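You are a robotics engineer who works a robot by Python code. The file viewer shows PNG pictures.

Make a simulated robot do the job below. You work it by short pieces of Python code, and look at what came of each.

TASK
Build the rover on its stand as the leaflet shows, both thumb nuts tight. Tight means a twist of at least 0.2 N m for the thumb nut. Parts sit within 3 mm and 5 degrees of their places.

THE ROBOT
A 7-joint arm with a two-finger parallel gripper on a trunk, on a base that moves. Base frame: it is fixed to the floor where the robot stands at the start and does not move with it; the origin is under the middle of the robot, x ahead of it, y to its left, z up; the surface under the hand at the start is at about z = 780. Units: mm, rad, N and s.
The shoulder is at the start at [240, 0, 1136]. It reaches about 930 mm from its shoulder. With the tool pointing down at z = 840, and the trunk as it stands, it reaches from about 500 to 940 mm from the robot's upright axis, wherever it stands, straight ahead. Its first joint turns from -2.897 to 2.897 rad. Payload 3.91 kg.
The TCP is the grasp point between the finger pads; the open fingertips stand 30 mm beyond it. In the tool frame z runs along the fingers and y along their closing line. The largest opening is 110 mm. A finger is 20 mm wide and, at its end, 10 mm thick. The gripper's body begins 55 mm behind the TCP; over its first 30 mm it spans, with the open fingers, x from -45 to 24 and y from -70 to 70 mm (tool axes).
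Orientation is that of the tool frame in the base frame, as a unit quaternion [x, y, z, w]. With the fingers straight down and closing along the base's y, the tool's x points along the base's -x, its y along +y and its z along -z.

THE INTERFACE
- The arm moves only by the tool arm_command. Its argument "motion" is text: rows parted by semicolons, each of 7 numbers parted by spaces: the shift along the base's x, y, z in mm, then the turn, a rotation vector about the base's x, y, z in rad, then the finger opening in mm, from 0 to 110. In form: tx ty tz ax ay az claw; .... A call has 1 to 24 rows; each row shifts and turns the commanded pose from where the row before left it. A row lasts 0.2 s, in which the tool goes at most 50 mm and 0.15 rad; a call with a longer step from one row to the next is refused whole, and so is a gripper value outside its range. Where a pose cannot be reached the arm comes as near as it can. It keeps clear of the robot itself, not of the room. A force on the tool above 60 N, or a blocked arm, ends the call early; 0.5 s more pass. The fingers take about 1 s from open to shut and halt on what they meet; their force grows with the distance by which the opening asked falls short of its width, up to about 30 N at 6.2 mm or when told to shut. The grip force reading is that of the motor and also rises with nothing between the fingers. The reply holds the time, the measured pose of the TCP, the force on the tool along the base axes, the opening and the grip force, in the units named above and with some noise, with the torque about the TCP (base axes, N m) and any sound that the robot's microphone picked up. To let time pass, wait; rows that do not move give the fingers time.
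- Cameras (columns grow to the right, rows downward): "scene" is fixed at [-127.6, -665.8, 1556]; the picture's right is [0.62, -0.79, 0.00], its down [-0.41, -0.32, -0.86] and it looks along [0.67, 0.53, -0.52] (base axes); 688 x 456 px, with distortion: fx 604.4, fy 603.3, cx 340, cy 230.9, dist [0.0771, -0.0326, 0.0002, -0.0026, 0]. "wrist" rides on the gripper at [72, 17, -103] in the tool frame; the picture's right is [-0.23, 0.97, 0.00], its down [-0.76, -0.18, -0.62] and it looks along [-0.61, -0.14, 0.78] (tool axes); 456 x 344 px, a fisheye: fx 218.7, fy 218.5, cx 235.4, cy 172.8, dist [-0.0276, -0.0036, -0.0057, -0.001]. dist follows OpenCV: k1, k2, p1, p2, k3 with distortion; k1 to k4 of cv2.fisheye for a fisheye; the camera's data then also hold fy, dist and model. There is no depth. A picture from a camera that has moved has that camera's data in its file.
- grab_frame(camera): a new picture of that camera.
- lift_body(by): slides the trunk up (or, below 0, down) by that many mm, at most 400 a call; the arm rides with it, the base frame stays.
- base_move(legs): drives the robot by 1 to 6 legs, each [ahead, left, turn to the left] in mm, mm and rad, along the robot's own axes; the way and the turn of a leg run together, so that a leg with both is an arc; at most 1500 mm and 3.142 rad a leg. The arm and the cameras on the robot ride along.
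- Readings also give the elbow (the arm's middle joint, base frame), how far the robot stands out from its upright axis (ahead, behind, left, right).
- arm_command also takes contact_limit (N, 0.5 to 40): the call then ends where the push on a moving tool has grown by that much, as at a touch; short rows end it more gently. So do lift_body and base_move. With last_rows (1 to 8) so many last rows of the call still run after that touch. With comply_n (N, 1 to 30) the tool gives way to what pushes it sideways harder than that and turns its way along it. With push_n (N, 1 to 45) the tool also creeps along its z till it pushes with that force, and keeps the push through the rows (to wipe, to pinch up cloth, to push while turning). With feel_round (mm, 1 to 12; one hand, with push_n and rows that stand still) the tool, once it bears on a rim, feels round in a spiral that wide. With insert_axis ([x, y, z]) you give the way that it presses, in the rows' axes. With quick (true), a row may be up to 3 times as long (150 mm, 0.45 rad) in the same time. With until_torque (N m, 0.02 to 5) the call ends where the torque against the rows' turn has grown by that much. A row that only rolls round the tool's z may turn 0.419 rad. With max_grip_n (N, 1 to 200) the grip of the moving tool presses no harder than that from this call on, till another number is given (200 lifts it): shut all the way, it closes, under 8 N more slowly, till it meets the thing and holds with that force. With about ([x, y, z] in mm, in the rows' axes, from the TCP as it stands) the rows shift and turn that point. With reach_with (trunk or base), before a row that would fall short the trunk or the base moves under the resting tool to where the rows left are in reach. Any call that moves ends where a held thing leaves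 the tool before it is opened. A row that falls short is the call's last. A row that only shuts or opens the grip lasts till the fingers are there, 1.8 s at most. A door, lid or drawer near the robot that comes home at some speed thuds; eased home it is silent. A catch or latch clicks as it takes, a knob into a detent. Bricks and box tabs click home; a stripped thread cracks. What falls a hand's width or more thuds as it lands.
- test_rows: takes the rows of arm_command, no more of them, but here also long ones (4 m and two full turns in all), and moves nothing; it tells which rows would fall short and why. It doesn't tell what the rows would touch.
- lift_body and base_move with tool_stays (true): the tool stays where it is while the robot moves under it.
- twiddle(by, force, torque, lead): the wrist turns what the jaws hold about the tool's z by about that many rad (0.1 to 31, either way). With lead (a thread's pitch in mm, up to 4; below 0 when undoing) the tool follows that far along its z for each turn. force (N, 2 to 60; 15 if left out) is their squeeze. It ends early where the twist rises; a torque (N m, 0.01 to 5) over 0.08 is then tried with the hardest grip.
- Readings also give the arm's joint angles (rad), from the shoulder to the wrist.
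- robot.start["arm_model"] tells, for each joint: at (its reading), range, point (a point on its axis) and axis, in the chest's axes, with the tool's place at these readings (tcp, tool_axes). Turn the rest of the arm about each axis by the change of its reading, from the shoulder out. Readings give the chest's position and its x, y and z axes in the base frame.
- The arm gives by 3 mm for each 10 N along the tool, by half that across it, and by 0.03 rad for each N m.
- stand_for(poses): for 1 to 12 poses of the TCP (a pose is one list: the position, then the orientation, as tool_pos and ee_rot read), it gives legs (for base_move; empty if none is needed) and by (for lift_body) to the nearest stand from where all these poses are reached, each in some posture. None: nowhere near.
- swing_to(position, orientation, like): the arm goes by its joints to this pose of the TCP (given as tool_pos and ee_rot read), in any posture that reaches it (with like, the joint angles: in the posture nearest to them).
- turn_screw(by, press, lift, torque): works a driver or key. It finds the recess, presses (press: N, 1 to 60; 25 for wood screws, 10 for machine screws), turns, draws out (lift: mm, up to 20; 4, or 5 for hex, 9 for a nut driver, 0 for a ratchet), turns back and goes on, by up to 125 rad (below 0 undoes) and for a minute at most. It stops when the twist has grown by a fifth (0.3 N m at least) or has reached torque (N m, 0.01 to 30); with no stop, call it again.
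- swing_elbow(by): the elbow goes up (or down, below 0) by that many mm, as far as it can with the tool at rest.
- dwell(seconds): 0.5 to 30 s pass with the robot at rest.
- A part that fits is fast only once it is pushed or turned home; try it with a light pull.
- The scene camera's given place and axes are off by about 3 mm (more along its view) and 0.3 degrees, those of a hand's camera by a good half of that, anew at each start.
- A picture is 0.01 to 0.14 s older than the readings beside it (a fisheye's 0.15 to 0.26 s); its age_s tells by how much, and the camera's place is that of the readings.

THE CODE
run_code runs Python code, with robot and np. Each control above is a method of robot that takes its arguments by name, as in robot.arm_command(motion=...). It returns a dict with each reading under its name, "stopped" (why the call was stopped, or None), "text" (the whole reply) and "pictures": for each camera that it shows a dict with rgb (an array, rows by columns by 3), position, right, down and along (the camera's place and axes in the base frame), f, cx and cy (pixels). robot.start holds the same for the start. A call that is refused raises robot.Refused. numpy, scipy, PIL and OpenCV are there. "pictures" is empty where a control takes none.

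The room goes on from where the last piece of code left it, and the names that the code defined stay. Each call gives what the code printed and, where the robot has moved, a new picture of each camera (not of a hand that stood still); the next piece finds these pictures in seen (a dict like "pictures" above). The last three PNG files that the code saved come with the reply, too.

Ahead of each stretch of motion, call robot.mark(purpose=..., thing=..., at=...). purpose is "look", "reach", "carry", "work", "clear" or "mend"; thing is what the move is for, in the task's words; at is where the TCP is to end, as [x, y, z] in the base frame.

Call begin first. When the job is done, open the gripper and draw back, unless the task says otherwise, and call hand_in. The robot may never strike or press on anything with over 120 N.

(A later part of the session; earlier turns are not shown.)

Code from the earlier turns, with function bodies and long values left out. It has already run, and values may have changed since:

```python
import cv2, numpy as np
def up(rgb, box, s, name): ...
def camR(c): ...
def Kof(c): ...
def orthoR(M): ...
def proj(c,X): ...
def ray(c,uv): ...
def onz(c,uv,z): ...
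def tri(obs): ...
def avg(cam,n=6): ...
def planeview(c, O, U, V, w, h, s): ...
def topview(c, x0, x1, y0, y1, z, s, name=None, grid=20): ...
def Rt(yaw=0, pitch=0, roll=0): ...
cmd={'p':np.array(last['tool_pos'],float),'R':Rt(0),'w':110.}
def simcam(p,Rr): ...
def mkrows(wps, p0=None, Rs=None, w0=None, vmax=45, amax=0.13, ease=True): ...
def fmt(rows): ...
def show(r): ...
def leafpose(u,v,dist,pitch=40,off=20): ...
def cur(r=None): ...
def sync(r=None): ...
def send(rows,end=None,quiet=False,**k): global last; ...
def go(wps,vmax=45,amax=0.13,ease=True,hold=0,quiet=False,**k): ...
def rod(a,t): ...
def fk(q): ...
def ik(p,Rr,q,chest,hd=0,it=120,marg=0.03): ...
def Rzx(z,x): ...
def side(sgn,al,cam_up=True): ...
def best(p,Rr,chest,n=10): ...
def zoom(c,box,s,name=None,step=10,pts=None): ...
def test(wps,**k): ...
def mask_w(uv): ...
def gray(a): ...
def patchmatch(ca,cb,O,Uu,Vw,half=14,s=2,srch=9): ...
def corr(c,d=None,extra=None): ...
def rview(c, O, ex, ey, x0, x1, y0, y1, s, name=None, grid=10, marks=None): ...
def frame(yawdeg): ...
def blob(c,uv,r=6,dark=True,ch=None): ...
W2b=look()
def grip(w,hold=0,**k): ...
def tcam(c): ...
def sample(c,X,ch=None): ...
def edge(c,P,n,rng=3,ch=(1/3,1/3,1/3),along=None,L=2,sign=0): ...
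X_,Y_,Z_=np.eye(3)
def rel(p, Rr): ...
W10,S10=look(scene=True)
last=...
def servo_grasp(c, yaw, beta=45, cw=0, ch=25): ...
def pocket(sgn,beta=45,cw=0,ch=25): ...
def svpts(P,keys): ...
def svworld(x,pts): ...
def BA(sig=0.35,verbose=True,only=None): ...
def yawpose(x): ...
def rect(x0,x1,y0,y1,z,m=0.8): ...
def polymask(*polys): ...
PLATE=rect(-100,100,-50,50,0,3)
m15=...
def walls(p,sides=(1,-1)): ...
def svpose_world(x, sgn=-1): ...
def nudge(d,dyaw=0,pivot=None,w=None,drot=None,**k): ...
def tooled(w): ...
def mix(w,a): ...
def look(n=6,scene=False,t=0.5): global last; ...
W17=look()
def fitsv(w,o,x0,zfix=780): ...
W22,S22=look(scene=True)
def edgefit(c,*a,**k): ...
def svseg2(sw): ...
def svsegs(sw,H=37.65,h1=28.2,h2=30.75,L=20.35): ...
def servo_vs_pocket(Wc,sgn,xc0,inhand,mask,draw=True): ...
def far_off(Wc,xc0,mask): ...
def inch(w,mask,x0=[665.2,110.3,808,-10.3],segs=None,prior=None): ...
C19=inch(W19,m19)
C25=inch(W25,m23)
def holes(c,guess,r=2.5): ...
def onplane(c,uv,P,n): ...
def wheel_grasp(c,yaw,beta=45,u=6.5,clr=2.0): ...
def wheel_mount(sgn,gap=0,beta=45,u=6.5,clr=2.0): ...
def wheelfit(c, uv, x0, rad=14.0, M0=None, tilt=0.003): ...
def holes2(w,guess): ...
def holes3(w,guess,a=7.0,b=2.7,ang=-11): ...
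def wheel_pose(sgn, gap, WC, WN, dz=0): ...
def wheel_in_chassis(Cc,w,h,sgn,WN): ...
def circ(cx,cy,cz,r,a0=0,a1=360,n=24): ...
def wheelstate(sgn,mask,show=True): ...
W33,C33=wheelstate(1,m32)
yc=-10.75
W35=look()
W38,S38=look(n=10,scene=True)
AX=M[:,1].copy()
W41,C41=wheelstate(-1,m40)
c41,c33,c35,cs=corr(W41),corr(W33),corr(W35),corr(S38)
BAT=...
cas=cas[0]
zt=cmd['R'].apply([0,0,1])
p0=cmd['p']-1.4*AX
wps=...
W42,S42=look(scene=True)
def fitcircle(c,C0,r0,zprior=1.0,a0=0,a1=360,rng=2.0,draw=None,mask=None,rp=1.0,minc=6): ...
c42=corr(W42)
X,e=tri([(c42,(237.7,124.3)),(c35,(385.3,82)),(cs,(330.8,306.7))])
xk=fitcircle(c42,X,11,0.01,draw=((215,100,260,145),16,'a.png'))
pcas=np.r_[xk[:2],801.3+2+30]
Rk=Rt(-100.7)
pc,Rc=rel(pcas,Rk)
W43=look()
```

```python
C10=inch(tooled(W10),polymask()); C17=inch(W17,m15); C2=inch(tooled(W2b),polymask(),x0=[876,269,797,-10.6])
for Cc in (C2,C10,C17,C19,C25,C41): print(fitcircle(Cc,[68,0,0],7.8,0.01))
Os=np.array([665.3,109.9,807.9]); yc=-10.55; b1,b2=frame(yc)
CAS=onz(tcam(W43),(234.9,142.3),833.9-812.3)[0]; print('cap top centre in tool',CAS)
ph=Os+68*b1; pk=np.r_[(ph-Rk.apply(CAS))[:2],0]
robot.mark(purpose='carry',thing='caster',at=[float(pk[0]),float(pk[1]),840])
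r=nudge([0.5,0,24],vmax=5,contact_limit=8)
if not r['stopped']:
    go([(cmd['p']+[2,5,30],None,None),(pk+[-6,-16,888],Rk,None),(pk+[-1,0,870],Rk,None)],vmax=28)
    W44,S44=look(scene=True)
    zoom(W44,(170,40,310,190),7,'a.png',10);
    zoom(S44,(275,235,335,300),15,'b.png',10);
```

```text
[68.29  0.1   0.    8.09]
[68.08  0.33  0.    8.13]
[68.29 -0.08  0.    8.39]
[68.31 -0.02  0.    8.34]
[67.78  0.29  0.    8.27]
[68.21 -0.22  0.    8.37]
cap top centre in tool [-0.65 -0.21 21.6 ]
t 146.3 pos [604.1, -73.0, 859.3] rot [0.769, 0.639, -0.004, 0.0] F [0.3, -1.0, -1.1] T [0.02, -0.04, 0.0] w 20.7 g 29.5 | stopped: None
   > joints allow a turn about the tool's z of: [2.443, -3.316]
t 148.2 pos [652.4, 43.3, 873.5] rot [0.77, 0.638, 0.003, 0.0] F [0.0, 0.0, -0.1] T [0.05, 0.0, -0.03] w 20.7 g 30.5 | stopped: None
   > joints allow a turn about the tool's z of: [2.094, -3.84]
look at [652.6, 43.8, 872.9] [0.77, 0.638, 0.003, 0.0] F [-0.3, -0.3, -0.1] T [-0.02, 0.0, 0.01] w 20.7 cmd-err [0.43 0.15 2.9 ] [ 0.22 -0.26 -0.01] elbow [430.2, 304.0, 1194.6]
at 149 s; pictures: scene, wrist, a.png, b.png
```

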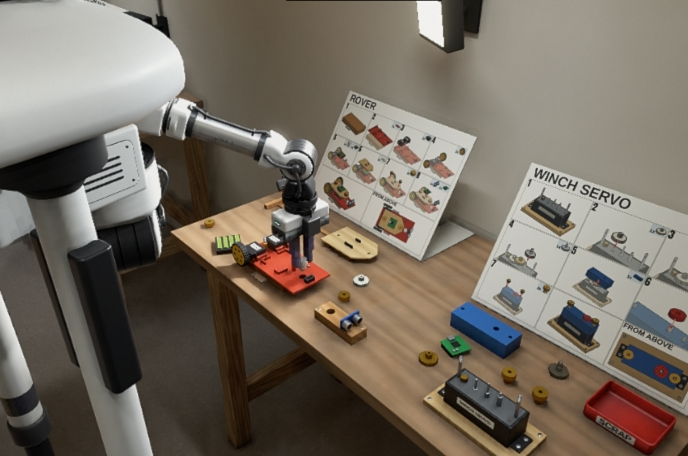

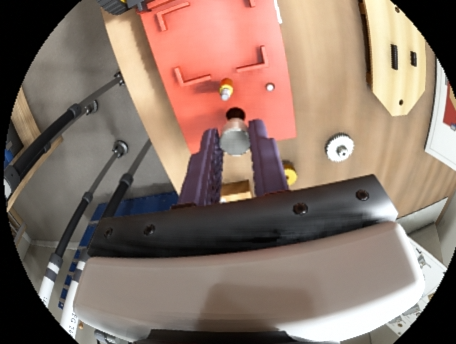

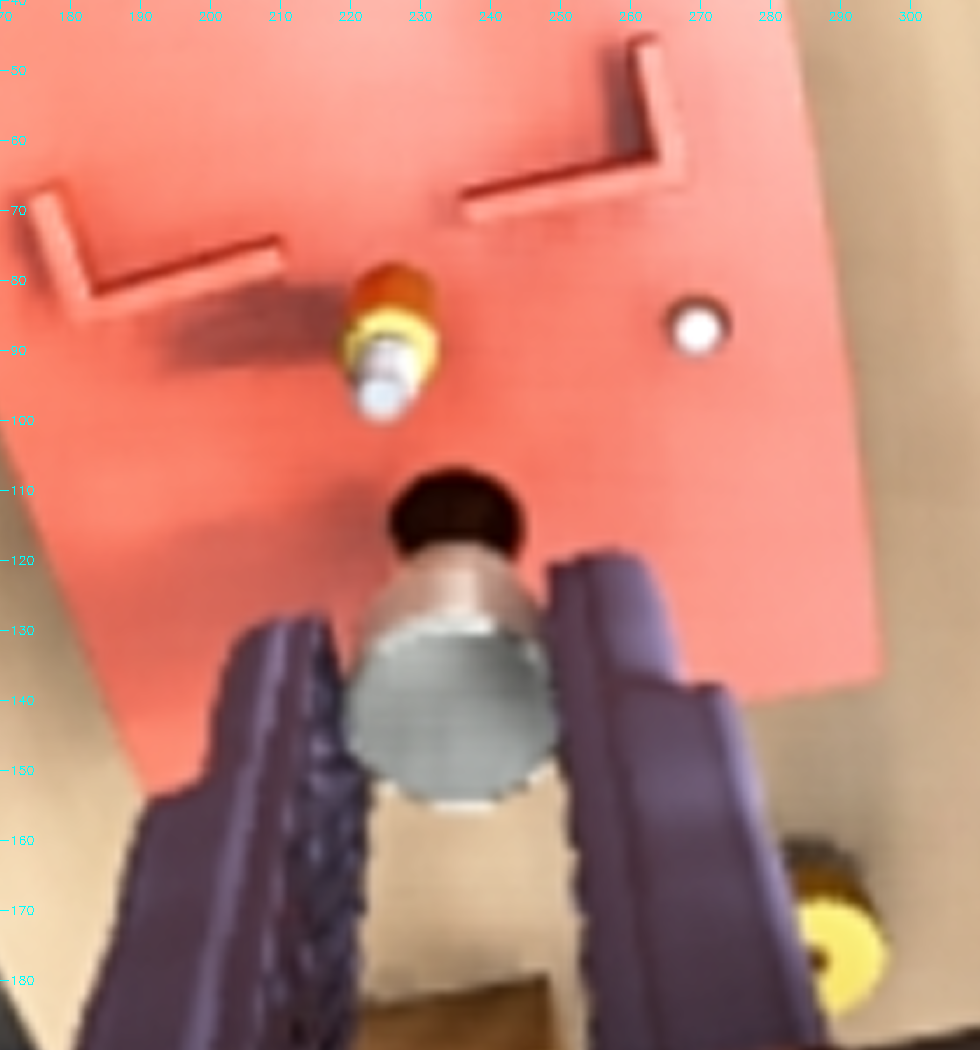

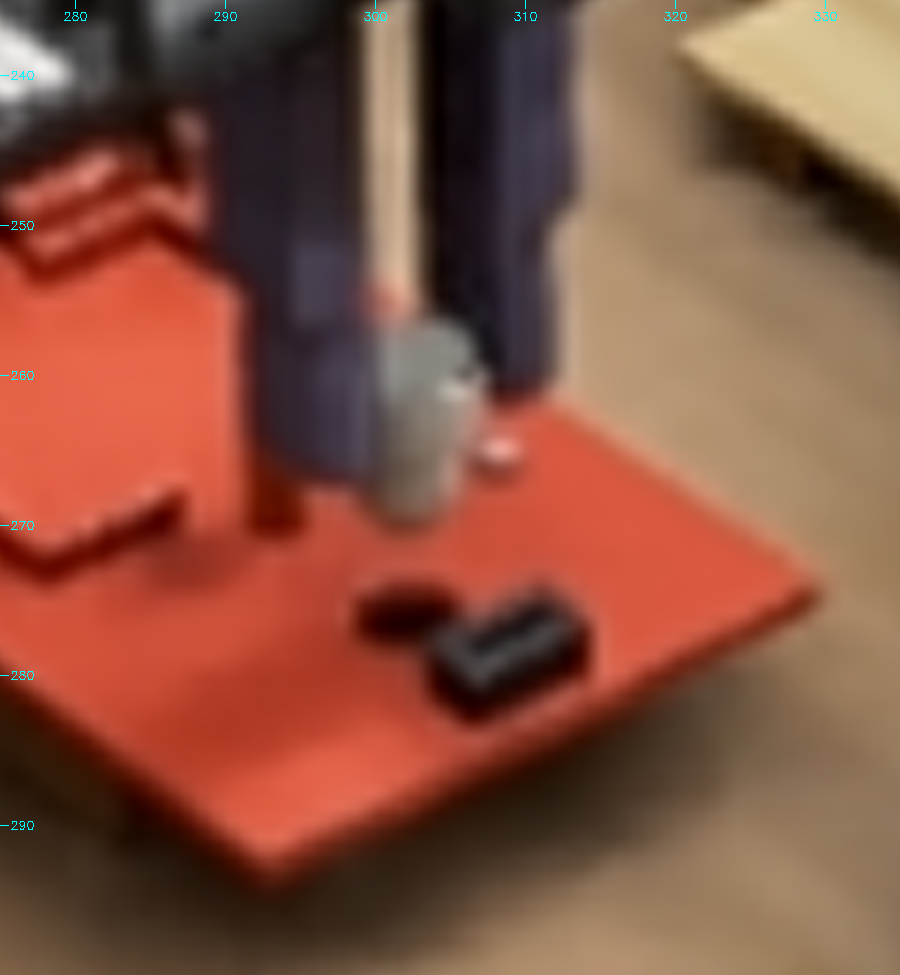

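```python
m44=polymask([(170,215),(198,125),(222,122),(245,112),(268,112),(280,140),(300,200)],[(0,0),(150,0),(150,14),(0,14)])
C44=inch(W44,m44,prior=[2,2,2,.3]); t,M=yawpose(C44['xc']); print(C44['xc'])
hole=fitcircle(C44,[68,0,0],8.2,0.01,a0=80,a1=280); print('hole',hole)
cap=onz(tcam(W44),(234.8,142.0),21.6)[0]
ctr=M.T@(W44['tp']+W44['tR'].apply(cap+[0,0,14])-t); print('stem centre',ctr)
d=M@np.r_[hole[:2]-ctr[:2],0]; print(d)
nudge(d+[0,0,-14],vmax=7,quiet=True)
nudge([0,0,-23],vmax=2,contact_limit=8,ease=False)
W45=look()
C45=inch(W45,m44,prior=[2,2,2,.3]); t,M=yawpose(C45['xc']); print(C45['xc'],'cap top',M.T@(W45['tp']+W45['tR'].apply(cap)-t))
```

```text
[665.44 110.88 807.69 -10.75]
hole [67.92  0.18 -0.    8.21]
stem centre [68.53 -0.18 29.61]
[0.47 0.54 0.  ]
t 153.0 pos [652.3, 42.9, 841.0] rot [0.77, 0.638, 0.002, -0.002] F [0.5, 0.3, 0.9] T [-0.02, 0.18, -0.04] w 20.7 g 30.1 | stopped: stopped in row 12: the force on the tool changed by as much as was asked; the commanded pose now lies on the row's line, as far along as the tool got
   > joints allow a turn about the tool's z of: [2.094, -3.84]
   > heard: snap
   > stopped in row 12: the force on the tool changed by as much as was asked; the commanded pose now lies on the row's line, as far along as the tool got
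look at [652.3, 42.9, 841.0] [0.77, 0.638, 0.002, -0.002] F [-0.2, -0.2, 0.5] T [-0.01, 0.15, -0.02] w 20.7 cmd-err [0. 0. 0.] [0. 0. 0.] elbow [434.5, 301.7, 1176.6]
[665.16 109.87 808.43 -10.99] cap top [68.48 -0.08 10.97]
at 154 s; pictures: scene, wrist
```

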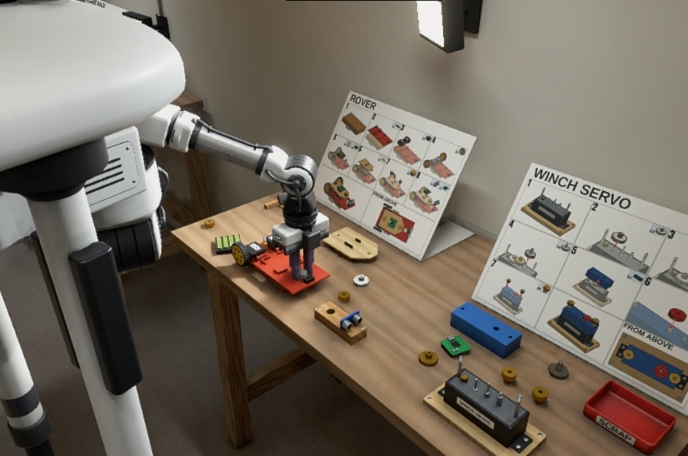

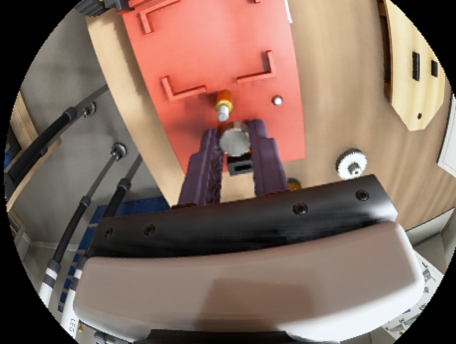

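```python
import inspect
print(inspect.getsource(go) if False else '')
print(cmd, cur())
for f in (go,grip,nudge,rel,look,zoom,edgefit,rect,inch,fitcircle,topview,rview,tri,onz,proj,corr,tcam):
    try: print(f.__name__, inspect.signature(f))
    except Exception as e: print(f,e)
print(BAT)
```

```text
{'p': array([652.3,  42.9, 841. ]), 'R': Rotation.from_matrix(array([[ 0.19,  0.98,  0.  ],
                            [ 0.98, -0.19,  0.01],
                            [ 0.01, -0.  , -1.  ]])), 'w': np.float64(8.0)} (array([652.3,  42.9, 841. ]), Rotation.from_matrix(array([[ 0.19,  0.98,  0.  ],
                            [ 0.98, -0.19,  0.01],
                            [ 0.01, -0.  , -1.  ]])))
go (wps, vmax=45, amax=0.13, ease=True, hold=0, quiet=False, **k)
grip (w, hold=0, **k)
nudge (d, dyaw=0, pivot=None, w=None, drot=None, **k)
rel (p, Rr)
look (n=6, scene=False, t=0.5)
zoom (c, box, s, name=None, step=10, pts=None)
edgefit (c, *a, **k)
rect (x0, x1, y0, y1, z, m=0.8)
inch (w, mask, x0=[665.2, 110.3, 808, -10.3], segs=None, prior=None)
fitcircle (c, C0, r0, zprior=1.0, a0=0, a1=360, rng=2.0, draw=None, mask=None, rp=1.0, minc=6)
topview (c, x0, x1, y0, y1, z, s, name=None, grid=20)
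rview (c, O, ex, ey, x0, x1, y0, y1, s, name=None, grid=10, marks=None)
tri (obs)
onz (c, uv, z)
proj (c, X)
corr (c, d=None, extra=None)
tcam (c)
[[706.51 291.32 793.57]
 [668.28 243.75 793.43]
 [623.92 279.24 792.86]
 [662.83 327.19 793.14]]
at 154 s; pictures: none, as the robot has not moved
```

```python
robot.mark(purpose="clear",thing="caster",at=[652.3,42.9,900])
grip(32)
go([(np.array([652.3,42.9,895.]),Rt(-100.7),32)],vmax=25)
robot.mark(purpose="reach",thing="battery",at=[665.4,285.4,860])
r=go([(np.array([656,90,915.]),Rt(-90),45),(np.array([664,250,910.]),Rt(-46),80),(np.array([665.4,285.4,865.]),Rt(-39.4),84)])
W50=look(6,scene=True)
print(type(W50), W50.keys() if isinstance(W50,dict) else len(W50))
```

```text
t 154.3 pos [652.2, 43.1, 841.1] rot [0.77, 0.638, 0.001, 0.001] F [-0.6, -0.5, 0.1] T [0.01, 0.0, 0.0] w 31.6 g 0.1 | stopped: None
   > mean force: [0.09, 0.28, 0.26]
   > joints allow a turn about the tool's z of: [2.094, -3.84]
t 155.5 pos [651.9, 44.3, 893.9] rot [0.77, 0.638, 0.001, 0.001] F [-0.7, -0.3, -0.9] T [0.01, 0.02, 0.0] w 31.6 g 0.1 | stopped: None
   > joints allow a turn about the tool's z of: [2.094, -3.84]
t 158.4 pos [666.2, 287.5, 865.4] rot [0.336, 0.942, -0.001, 0.004] F [-0.3, -0.8, 0.1] T [0.01, 0.03, -0.01] w 86.7 g 0.0 | stopped: None
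   > joints allow a turn about the tool's z of: [2.443, -3.665]
look at [666.3, 287.3, 865.5] [0.336, 0.942, -0.001, 0.004] F [-0.4, 0.8, 0.6] T [-0.03, -0.02, 0.05] w 86.7 cmd-err [0.9 1.9 0.5] [-0.26 -0.39  0.14] elbow [328.8, 348.6, 1185.9]
<class 'tuple'> 2
at 159 s; pictures: scene, wrist
```

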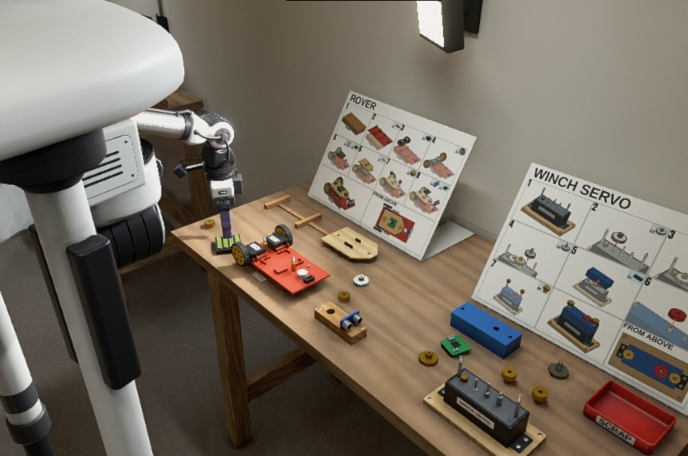

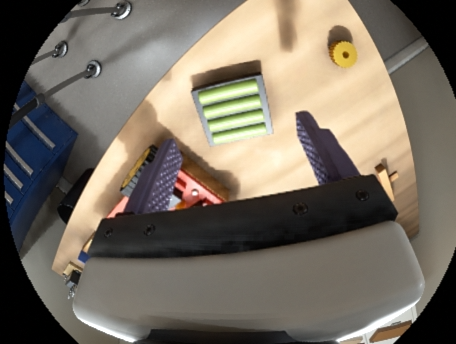

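```python
W50,S50=W50
c=corr(W50)
print(W50.keys())
zoom(c,(170,50,300,170),7,'a.png',pts=None)
print([np.round(proj(c,p),1) for p in BAT])
topview(c,615,715,235,335,793.3,9,'b.png',grid=10)
```

```text
dict_keys(['position', 'right', 'down', 'along', 'f', 'cx', 'cy', 'fy', 'dist', 'model', 'age_s', 'rgb', 'tp', 'tR', 'width'])
[array([[271.9, 133.4]]), array([[209.1, 146.4]]), array([[189.7,  92.4]]), array([[261.2,  75.5]])]
at 159 s; pictures: a.png, b.png
```

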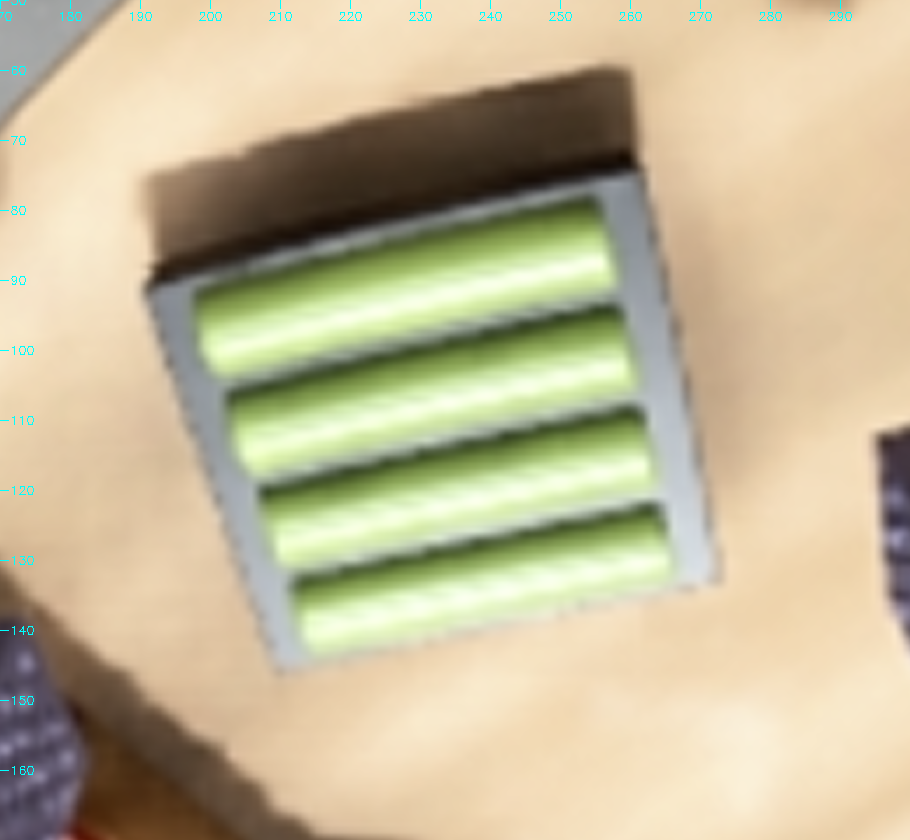

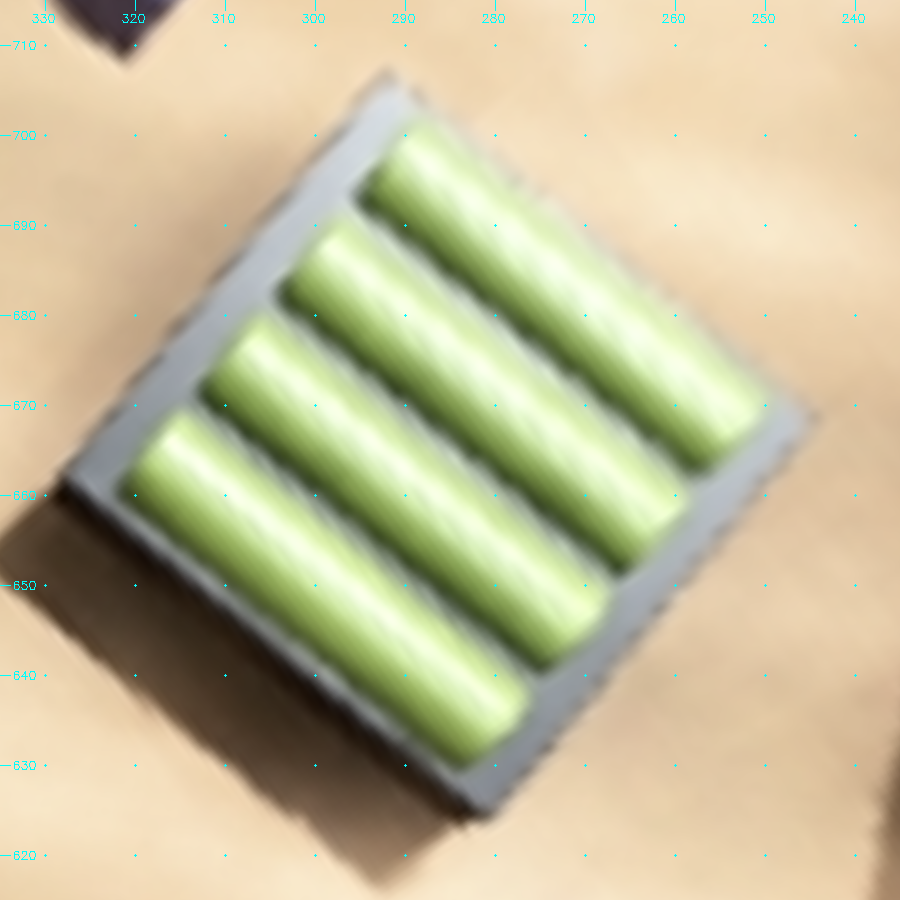

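```python
robot.mark(purpose="reach",thing="battery",at=[665.4,285.8,814])
r=go([(np.array([665.0,285.0,830.]),Rt(-38.9),78),(np.array([665.0,285.0,813.]),Rt(-38.9),76)],vmax=20,contact_limit=8)
W51=look(6)
c=corr(W51)
zoom(c,(130,60,350,260),4,'a.png')
topview(c,615,715,235,335,793.3,9,'b.png',grid=10)
```

```text
t 161.6 pos [665.7, 285.3, 811.7] rot [0.331, 0.944, 0.001, 0.003] F [-0.5, 1.2, 0.3] T [0.0, 0.0, 0.01] w 76.5 g 0.0 | stopped: None
   > joints allow a turn about the tool's z of: [2.618, -3.491]
look at [665.9, 284.8, 811.6] [0.331, 0.944, 0.001, 0.003] F [0.0, -0.4, -0.4] T [0.0, -0.02, 0.04] w 76.5 cmd-err [ 0.9 -0.2 -1.4] [-0.01 -0.36  0.26] elbow [337.4, 344.5, 1161.1]
at 162 s; pictures: scene, wrist, a.png, b.png
```

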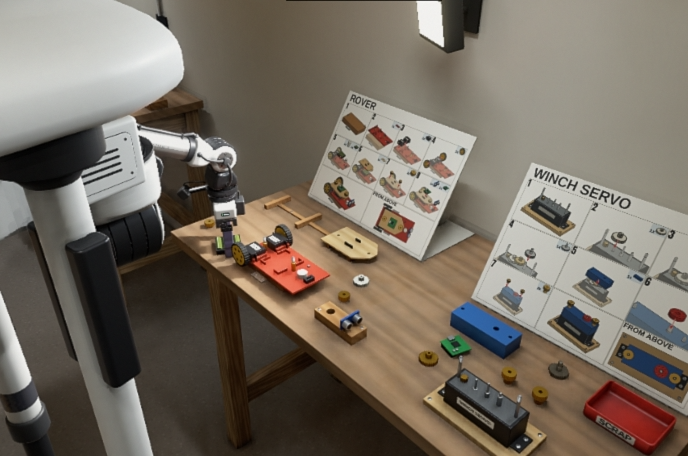

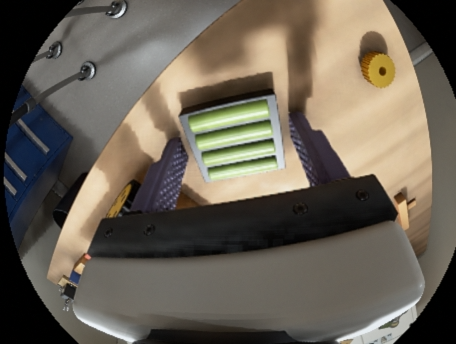

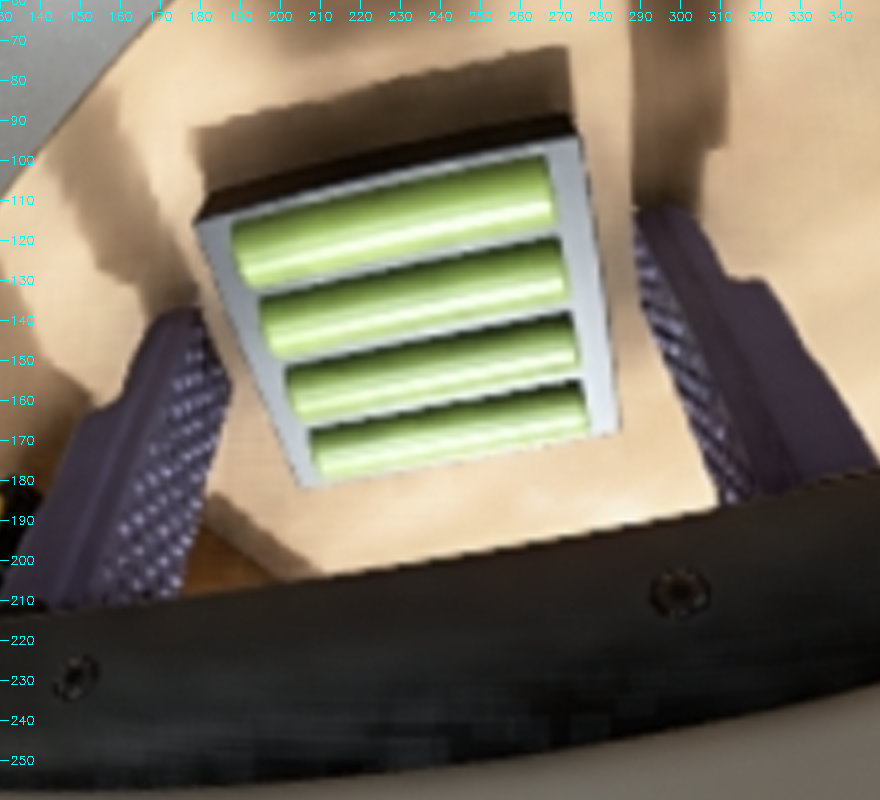

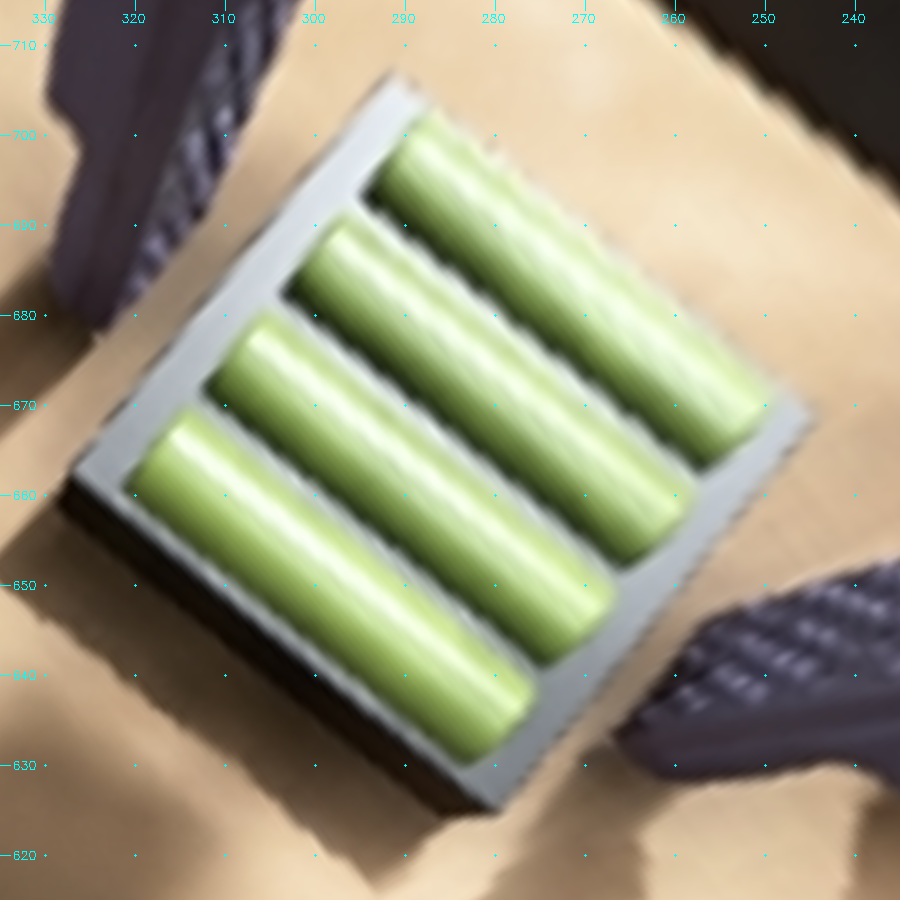

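```python
nudge(np.array([0,0.6,1.5]),w=68)
grip(48)
print(last['text'][:300])
robot.mark(purpose="carry",thing="battery",at=[665,112,858])
go([(cmd['p']+np.array([0,0,45.]),cmd['R'],48)],vmax=25)
W52=look(6)
c=corr(W52)
zoom(c,(130,60,350,260),4,'a.png')
```

```text
t 162.7 pos [665.6, 285.0, 812.6] rot [0.331, 0.944, 0.001, 0.003] F [0.8, -0.5, 0.3] T [-0.02, 0.01, -0.04] w 67.7 g 0.1 | stopped: None
   > joints allow a turn about the tool's z of: [2.618, -3.316]
t 163.5 pos [664.5, 286.2, 811.1] rot [0.332, 0.943, 0.0, 0.003] F [-0.2, -0.5, 0.2] T [-0.01, 0.01, -0.01] w 61.3 g 29.4 | stopped: None
   > mean force: [-0.26, -0.04, -0.02]
   > joints allow a turn about the tool's z of: [2.618, -3.316]
time: 163.5
tool_pos: [664.5, 286.2, 811.1]
ee_rot: [0.332, 0.943, 0.0, 0.003]
contact_force: [-0.2, -0.5, 0.2]
mean force: [-0.26, -0.04, -0.02]
ft_torque: [-0.01, 0.01, -0.01]
width: 61.3
grip_force: 29.4
joint angles: [-1.386, 1.674, 1.983, 1.709, -1.623, -1.143, 0.387]
elbow: [335.8, 348.4, 1163
t 164.5 pos [666.8, 286.1, 859.3] rot [0.333, 0.943, -0.001, 0.002] F [-0.2, -1.0, -1.3] T [-0.01, 0.03, 0.0] w 61.3 g 30.3 | stopped: None
   > joints allow a turn about the tool's z of: [2.618, -3.665]
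look at [666.9, 286.4, 859.1] [0.333, 0.943, 0.0, 0.003] F [0.1, 0.6, -1.7] T [-0.01, 0.05, 0.0] w 61.3 cmd-err [ 1.9  0.8 -0.4] [-0.11 -0.32  0.  ] elbow [331.1, 346.8, 1190.6]
at 165 s; pictures: scene, wrist, a.png
```

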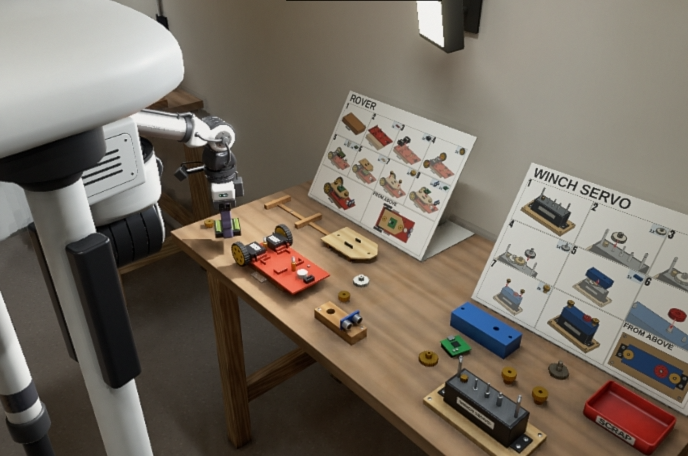

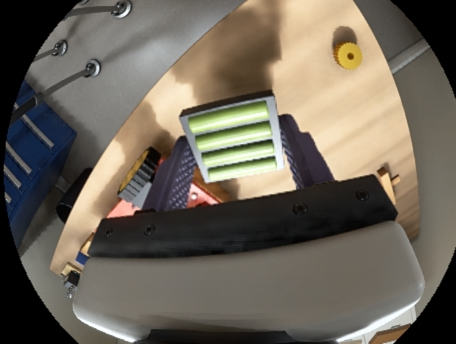

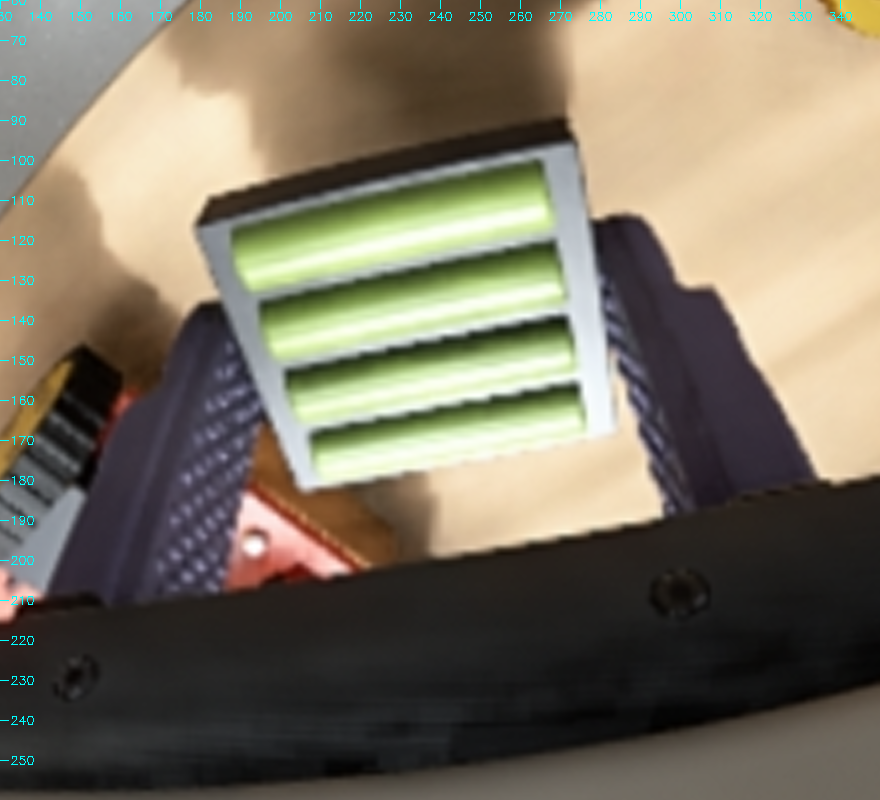

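```python
tc=tcam(W52)
uv=[(179.2,117.3),(273.6,95.0),(284.2,167.6),(205.6,182.6)]
for z in (16.5,17.5,18.5):
    P=np.array([np.ravel(onz(tc,u,z)) for u in uv]); print(z,np.round(P[:,:2],1).tolist(), np.round(P.mean(0),1), np.round([np.linalg.norm(P[i]-P[(i+1)%4]) for i in range(4)],1))
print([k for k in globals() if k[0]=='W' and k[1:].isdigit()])
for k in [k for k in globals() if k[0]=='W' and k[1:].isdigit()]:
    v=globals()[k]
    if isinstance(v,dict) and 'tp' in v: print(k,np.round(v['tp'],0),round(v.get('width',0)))
print(m44.shape, PLATE if not hasattr(PLATE,'shape') else PLATE.shape)
```

```text
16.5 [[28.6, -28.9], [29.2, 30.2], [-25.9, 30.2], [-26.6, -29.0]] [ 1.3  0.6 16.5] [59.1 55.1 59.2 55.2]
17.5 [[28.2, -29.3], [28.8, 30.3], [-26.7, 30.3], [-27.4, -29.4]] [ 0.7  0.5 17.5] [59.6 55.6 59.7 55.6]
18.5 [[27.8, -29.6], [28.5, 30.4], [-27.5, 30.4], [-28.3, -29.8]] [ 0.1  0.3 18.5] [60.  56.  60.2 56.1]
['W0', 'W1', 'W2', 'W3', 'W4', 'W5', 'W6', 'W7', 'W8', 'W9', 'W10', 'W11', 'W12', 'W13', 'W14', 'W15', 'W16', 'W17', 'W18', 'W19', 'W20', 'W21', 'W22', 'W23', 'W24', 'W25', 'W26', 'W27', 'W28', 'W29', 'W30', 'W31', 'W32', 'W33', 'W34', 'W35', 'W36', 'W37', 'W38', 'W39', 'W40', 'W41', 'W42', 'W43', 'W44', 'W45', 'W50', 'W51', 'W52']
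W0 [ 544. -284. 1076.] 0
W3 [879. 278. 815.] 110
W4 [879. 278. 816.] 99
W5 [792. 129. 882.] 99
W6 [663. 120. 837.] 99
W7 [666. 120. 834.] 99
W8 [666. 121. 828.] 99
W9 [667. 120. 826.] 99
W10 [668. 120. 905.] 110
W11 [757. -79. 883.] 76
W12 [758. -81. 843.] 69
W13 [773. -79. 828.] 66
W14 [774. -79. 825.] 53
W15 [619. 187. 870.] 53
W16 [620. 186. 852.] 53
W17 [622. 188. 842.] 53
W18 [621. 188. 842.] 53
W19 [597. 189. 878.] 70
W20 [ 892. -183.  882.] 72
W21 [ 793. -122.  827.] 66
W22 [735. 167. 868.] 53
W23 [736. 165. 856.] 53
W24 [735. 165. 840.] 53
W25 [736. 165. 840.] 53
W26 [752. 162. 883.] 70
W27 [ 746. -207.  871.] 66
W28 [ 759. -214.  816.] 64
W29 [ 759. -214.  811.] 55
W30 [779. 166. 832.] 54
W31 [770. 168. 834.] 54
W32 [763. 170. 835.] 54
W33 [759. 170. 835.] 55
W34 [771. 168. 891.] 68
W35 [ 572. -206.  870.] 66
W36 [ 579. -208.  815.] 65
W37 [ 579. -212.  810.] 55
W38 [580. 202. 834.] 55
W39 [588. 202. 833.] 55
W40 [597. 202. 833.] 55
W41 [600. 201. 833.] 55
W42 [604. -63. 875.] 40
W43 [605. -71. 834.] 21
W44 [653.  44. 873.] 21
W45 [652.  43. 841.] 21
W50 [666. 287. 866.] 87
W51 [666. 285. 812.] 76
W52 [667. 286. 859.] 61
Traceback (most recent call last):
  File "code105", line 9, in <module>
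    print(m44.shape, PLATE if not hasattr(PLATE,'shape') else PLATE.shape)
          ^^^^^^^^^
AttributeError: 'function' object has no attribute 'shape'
at 165 s; pictures: none, as the robot has not moved
```

```python
print(rect(-1,1,-2,2,0)[:2])
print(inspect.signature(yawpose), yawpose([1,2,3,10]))
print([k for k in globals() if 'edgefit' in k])
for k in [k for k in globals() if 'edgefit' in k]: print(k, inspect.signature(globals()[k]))
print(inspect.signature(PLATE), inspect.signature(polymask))
ci=inch(W44,m44)
print(ci['xc'])
rview(ci,np.array([0,0,9.]),X_,Y_,-60,60,-55,55,8,'a.png')
ci2=corr(W10)
rview(ci2,np.array([665.3,110,807.9+9]),frame(-100.7).apply(X_) if hasattr(frame(0),'apply') else frame(-10.7)[0],frame(-100.7).apply(Y_) if hasattr(frame(0),'apply') else frame(-10.7)[1],-60,60,-55,55,8,'b.png')
print(frame(-10.7))
```

```text
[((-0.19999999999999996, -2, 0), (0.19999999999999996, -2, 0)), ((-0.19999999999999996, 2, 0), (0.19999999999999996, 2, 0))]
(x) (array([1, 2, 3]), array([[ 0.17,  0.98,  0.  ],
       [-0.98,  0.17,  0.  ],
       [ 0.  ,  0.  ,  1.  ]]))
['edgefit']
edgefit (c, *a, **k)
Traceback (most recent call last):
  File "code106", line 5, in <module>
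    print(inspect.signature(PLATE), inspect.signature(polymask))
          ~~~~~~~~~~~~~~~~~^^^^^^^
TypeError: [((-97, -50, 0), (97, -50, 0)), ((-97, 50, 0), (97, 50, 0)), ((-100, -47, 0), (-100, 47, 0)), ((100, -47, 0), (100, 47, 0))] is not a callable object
at 165 s; pictures: none, as the robot has not moved
```

```python
ci=inch(W44,m44)
print(ci['xc'])
rview(ci,np.array([0,0,9.]),X_,Y_,-60,60,-55,55,8,'a.png')
def tochassis(view,xc):
    c=dict(corr(view)); O,R=yawpose(xc)
    c['position']=R.T@(np.array(c['position'])-O)
    for k in('right','down','along'): c[k]=R.T@np.array(c[k])
    return c
rview(tochassis(W10,ci['xc']),np.array([0,0,9.]),X_,Y_,-60,60,-55,55,8,'b.png')
from PIL import Image
Image.fromarray(np.clip(W10['rgb'],0,255).astype(np.uint8)).resize((912,688),Image.BICUBIC).save('c.png')
```

```text
[665.45 110.89 807.7  -10.76]
at 165 s; pictures: a.png, b.png, c.png
```

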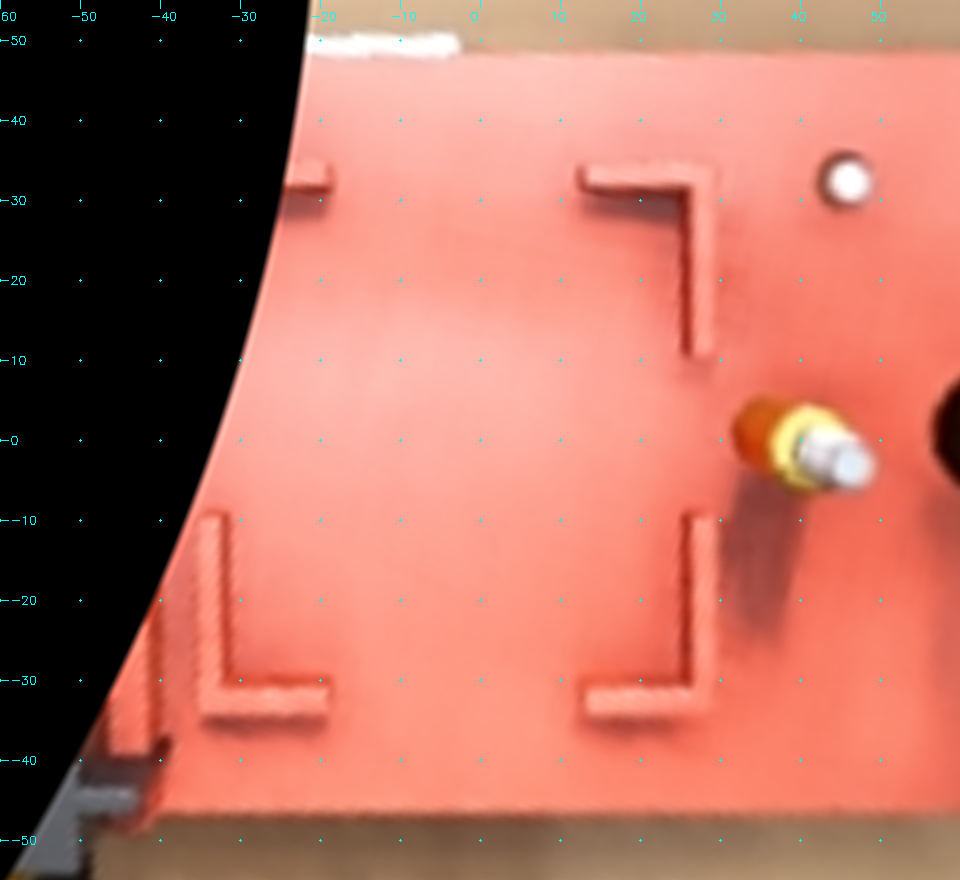

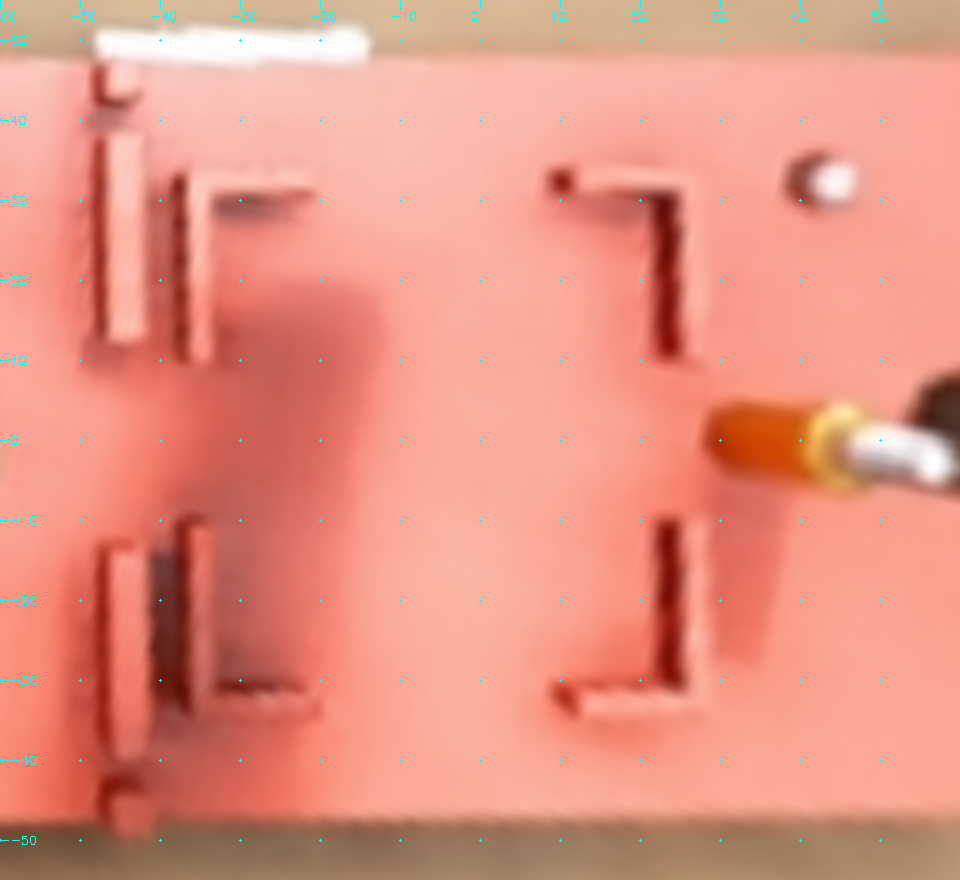

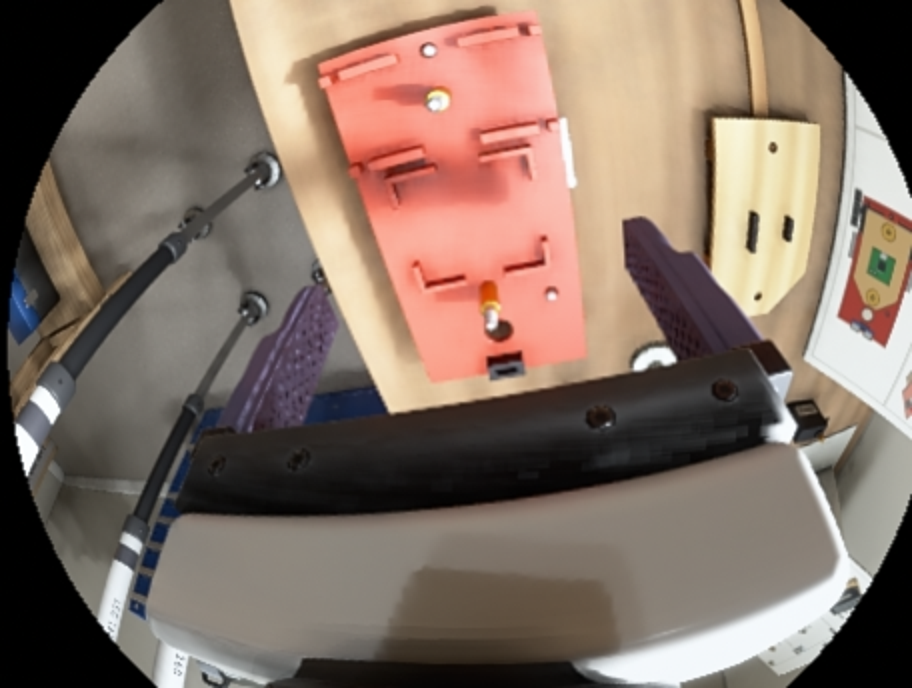

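```python
xc=np.array([665.4,110.5,807.9,-10.7])
O,Rc=yawpose(xc)
pb=O+Rc@np.array([-2.2,0,0]); print(pb)
robot.mark(purpose="carry",thing="battery",at=[pb[0],pb[1],839])
r=go([(np.array([666,275,892.]),Rt(-43),48),(np.array([665,135,895.]),Rt(-96),48),(np.array([pb[0],pb[1],880.]),Rt(-100.7),48)])
r=go([(np.array([pb[0],pb[1],849.]),Rt(-100.7),48)],vmax=15,contact_limit=6)
W53=look(8)
from PIL import Image
def big(v,name='c.png',s=2): 
    a=np.clip(v['rgb'],0,255).astype(np.uint8); Image.fromarray(a).resize((a.shape[1]*s,a.shape[0]*s),Image.BICUBIC).save(name)
big(W53,'a.png',3)
```

```text
[665.81 112.66 807.9 ]
t 167.4 pos [666.0, 113.7, 878.8] rot [0.769, 0.639, -0.001, 0.001] F [0.5, 0.3, -0.9] T [0.06, -0.01, -0.02] w 61.3 g 29.9 | stopped: None
   > joints allow a turn about the tool's z of: [1.92, -4.014]
t 169.1 pos [666.3, 112.3, 848.4] rot [0.768, 0.64, 0.0, 0.002] F [-0.6, 1.1, -1.1] T [0.04, -0.04, -0.03] w 61.3 g 29.8 | stopped: None
   > joints allow a turn about the tool's z of: [1.92, -4.014]
look at [666.2, 112.3, 848.7] [0.768, 0.64, 0.0, 0.002] F [0.0, 0.2, -0.7] T [0.0, -0.03, -0.02] w 61.3 cmd-err [ 0.39 -0.36 -0.3 ] [-0.18 -0.15  0.31] elbow [398.8, 323.1, 1179.6]
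at 170 s; pictures: scene, wrist, a.png
```

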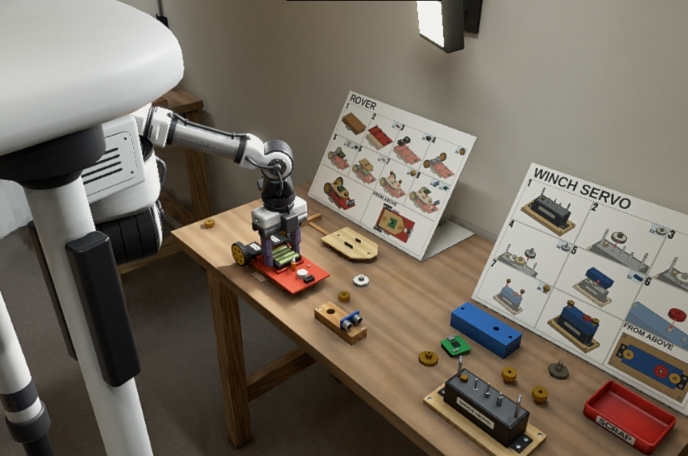

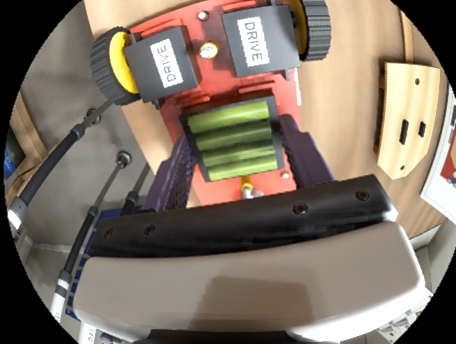

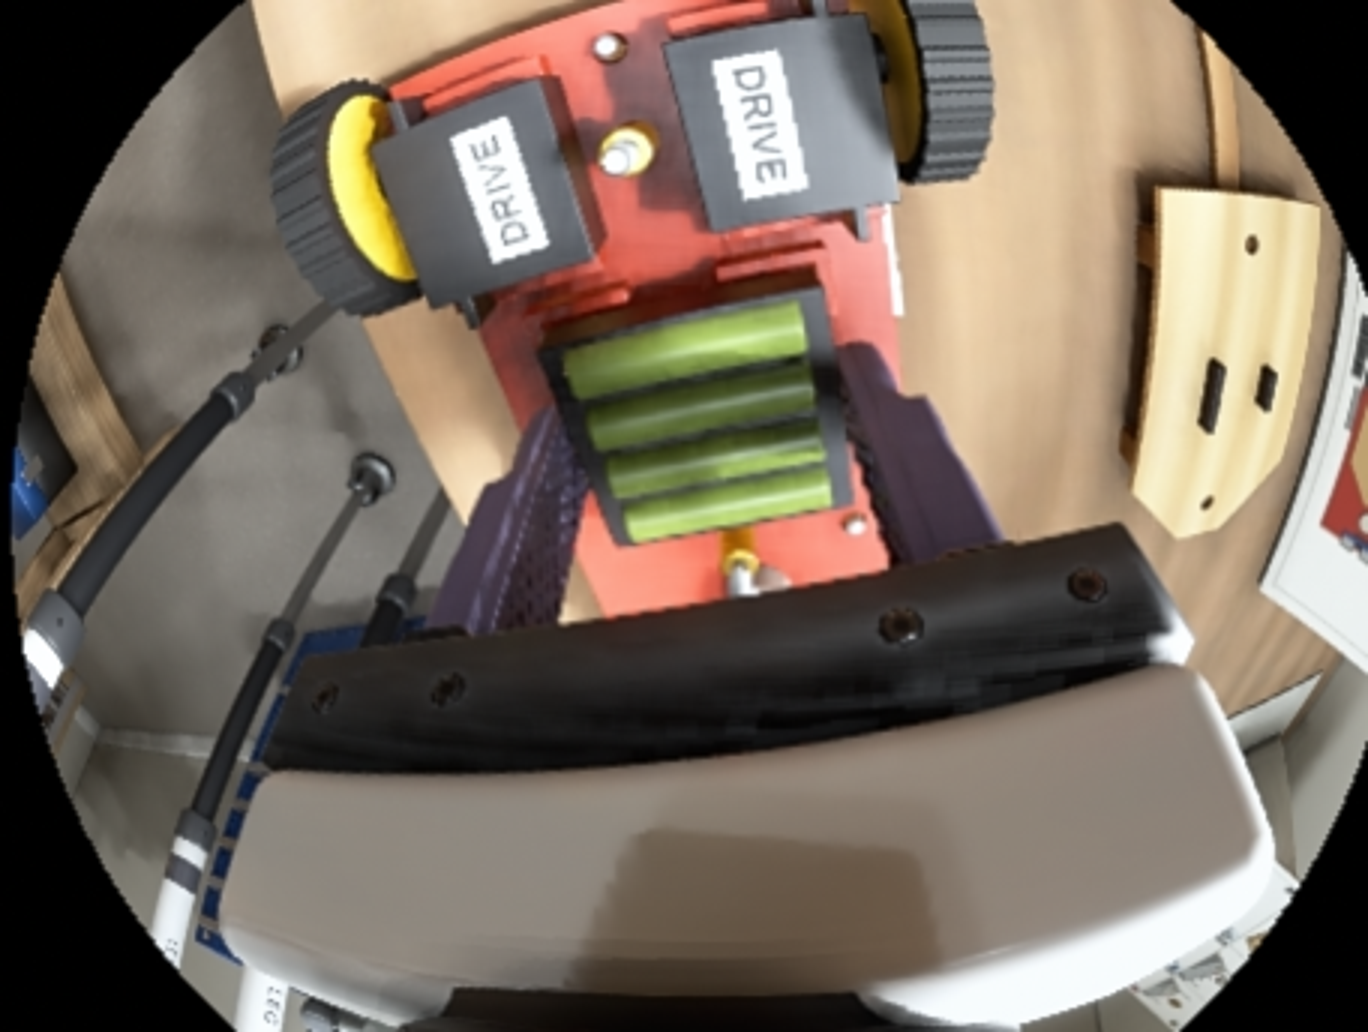

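```python
ci=tochassis(W53,xc)
O,Rc=yawpose(xc)
tp=Rc.T@(W53['tp']-O); print(tp)
def boost(c,g=0.6):
    c=dict(c); c['rgb']=255*(np.clip(c['rgb'],0,255)/255.)**g; return c
rview(boost(ci),np.array([0,0,6.]),X_,Y_,-55,15,-50,50,10,'a.png',grid=5)
rview(boost(ci),np.array([0,0,tp[2]-31.2]),X_,Y_,-55,15,-50,50,10,'b.png',grid=5)
zoom(boost(W53),(160,75,310,190),7,'c.png')
```

```text
[-1.92  0.45 40.8 ]
Traceback (most recent call last):
  File "code109", line 6, in <module>
    rview(boost(ci),np.array([0,0,6.]),X_,Y_,-55,15,-50,50,10,'a.png',grid=5)
    ~~~~~^^^^^^^^^^^^^^^^^^^^^^^^^^^^^^^^^^^^^^^^^^^^^^^^^^^^^^^^^^^^^^^^^^^^
  File "code18", line 20, in rview
    if name: Image.fromarray(im).save(name)
             ~~~~~~~~~~~~~~~^^^^
TypeError: Cannot handle this data type: (1, 1, 3), <f8
at 170 s; pictures: none, as the robot has not moved
```

```python
def boost(c,g=0.6):
    c=dict(c); c['rgb']=(255*(np.clip(c['rgb'],0,255)/255.)**g).astype(np.uint8); return c
rview(boost(ci),np.array([0,0,6.]),X_,Y_,-55,15,-50,50,10,'a.png',grid=5)
rview(boost(ci),np.array([0,0,tp[2]-31.2]),X_,Y_,-55,15,-50,50,10,'b.png',grid=5)
zoom(boost(W53),(160,75,310,190),7,'c.png')
```

```text
at 170 s; pictures: a.png, b.png, c.png
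```

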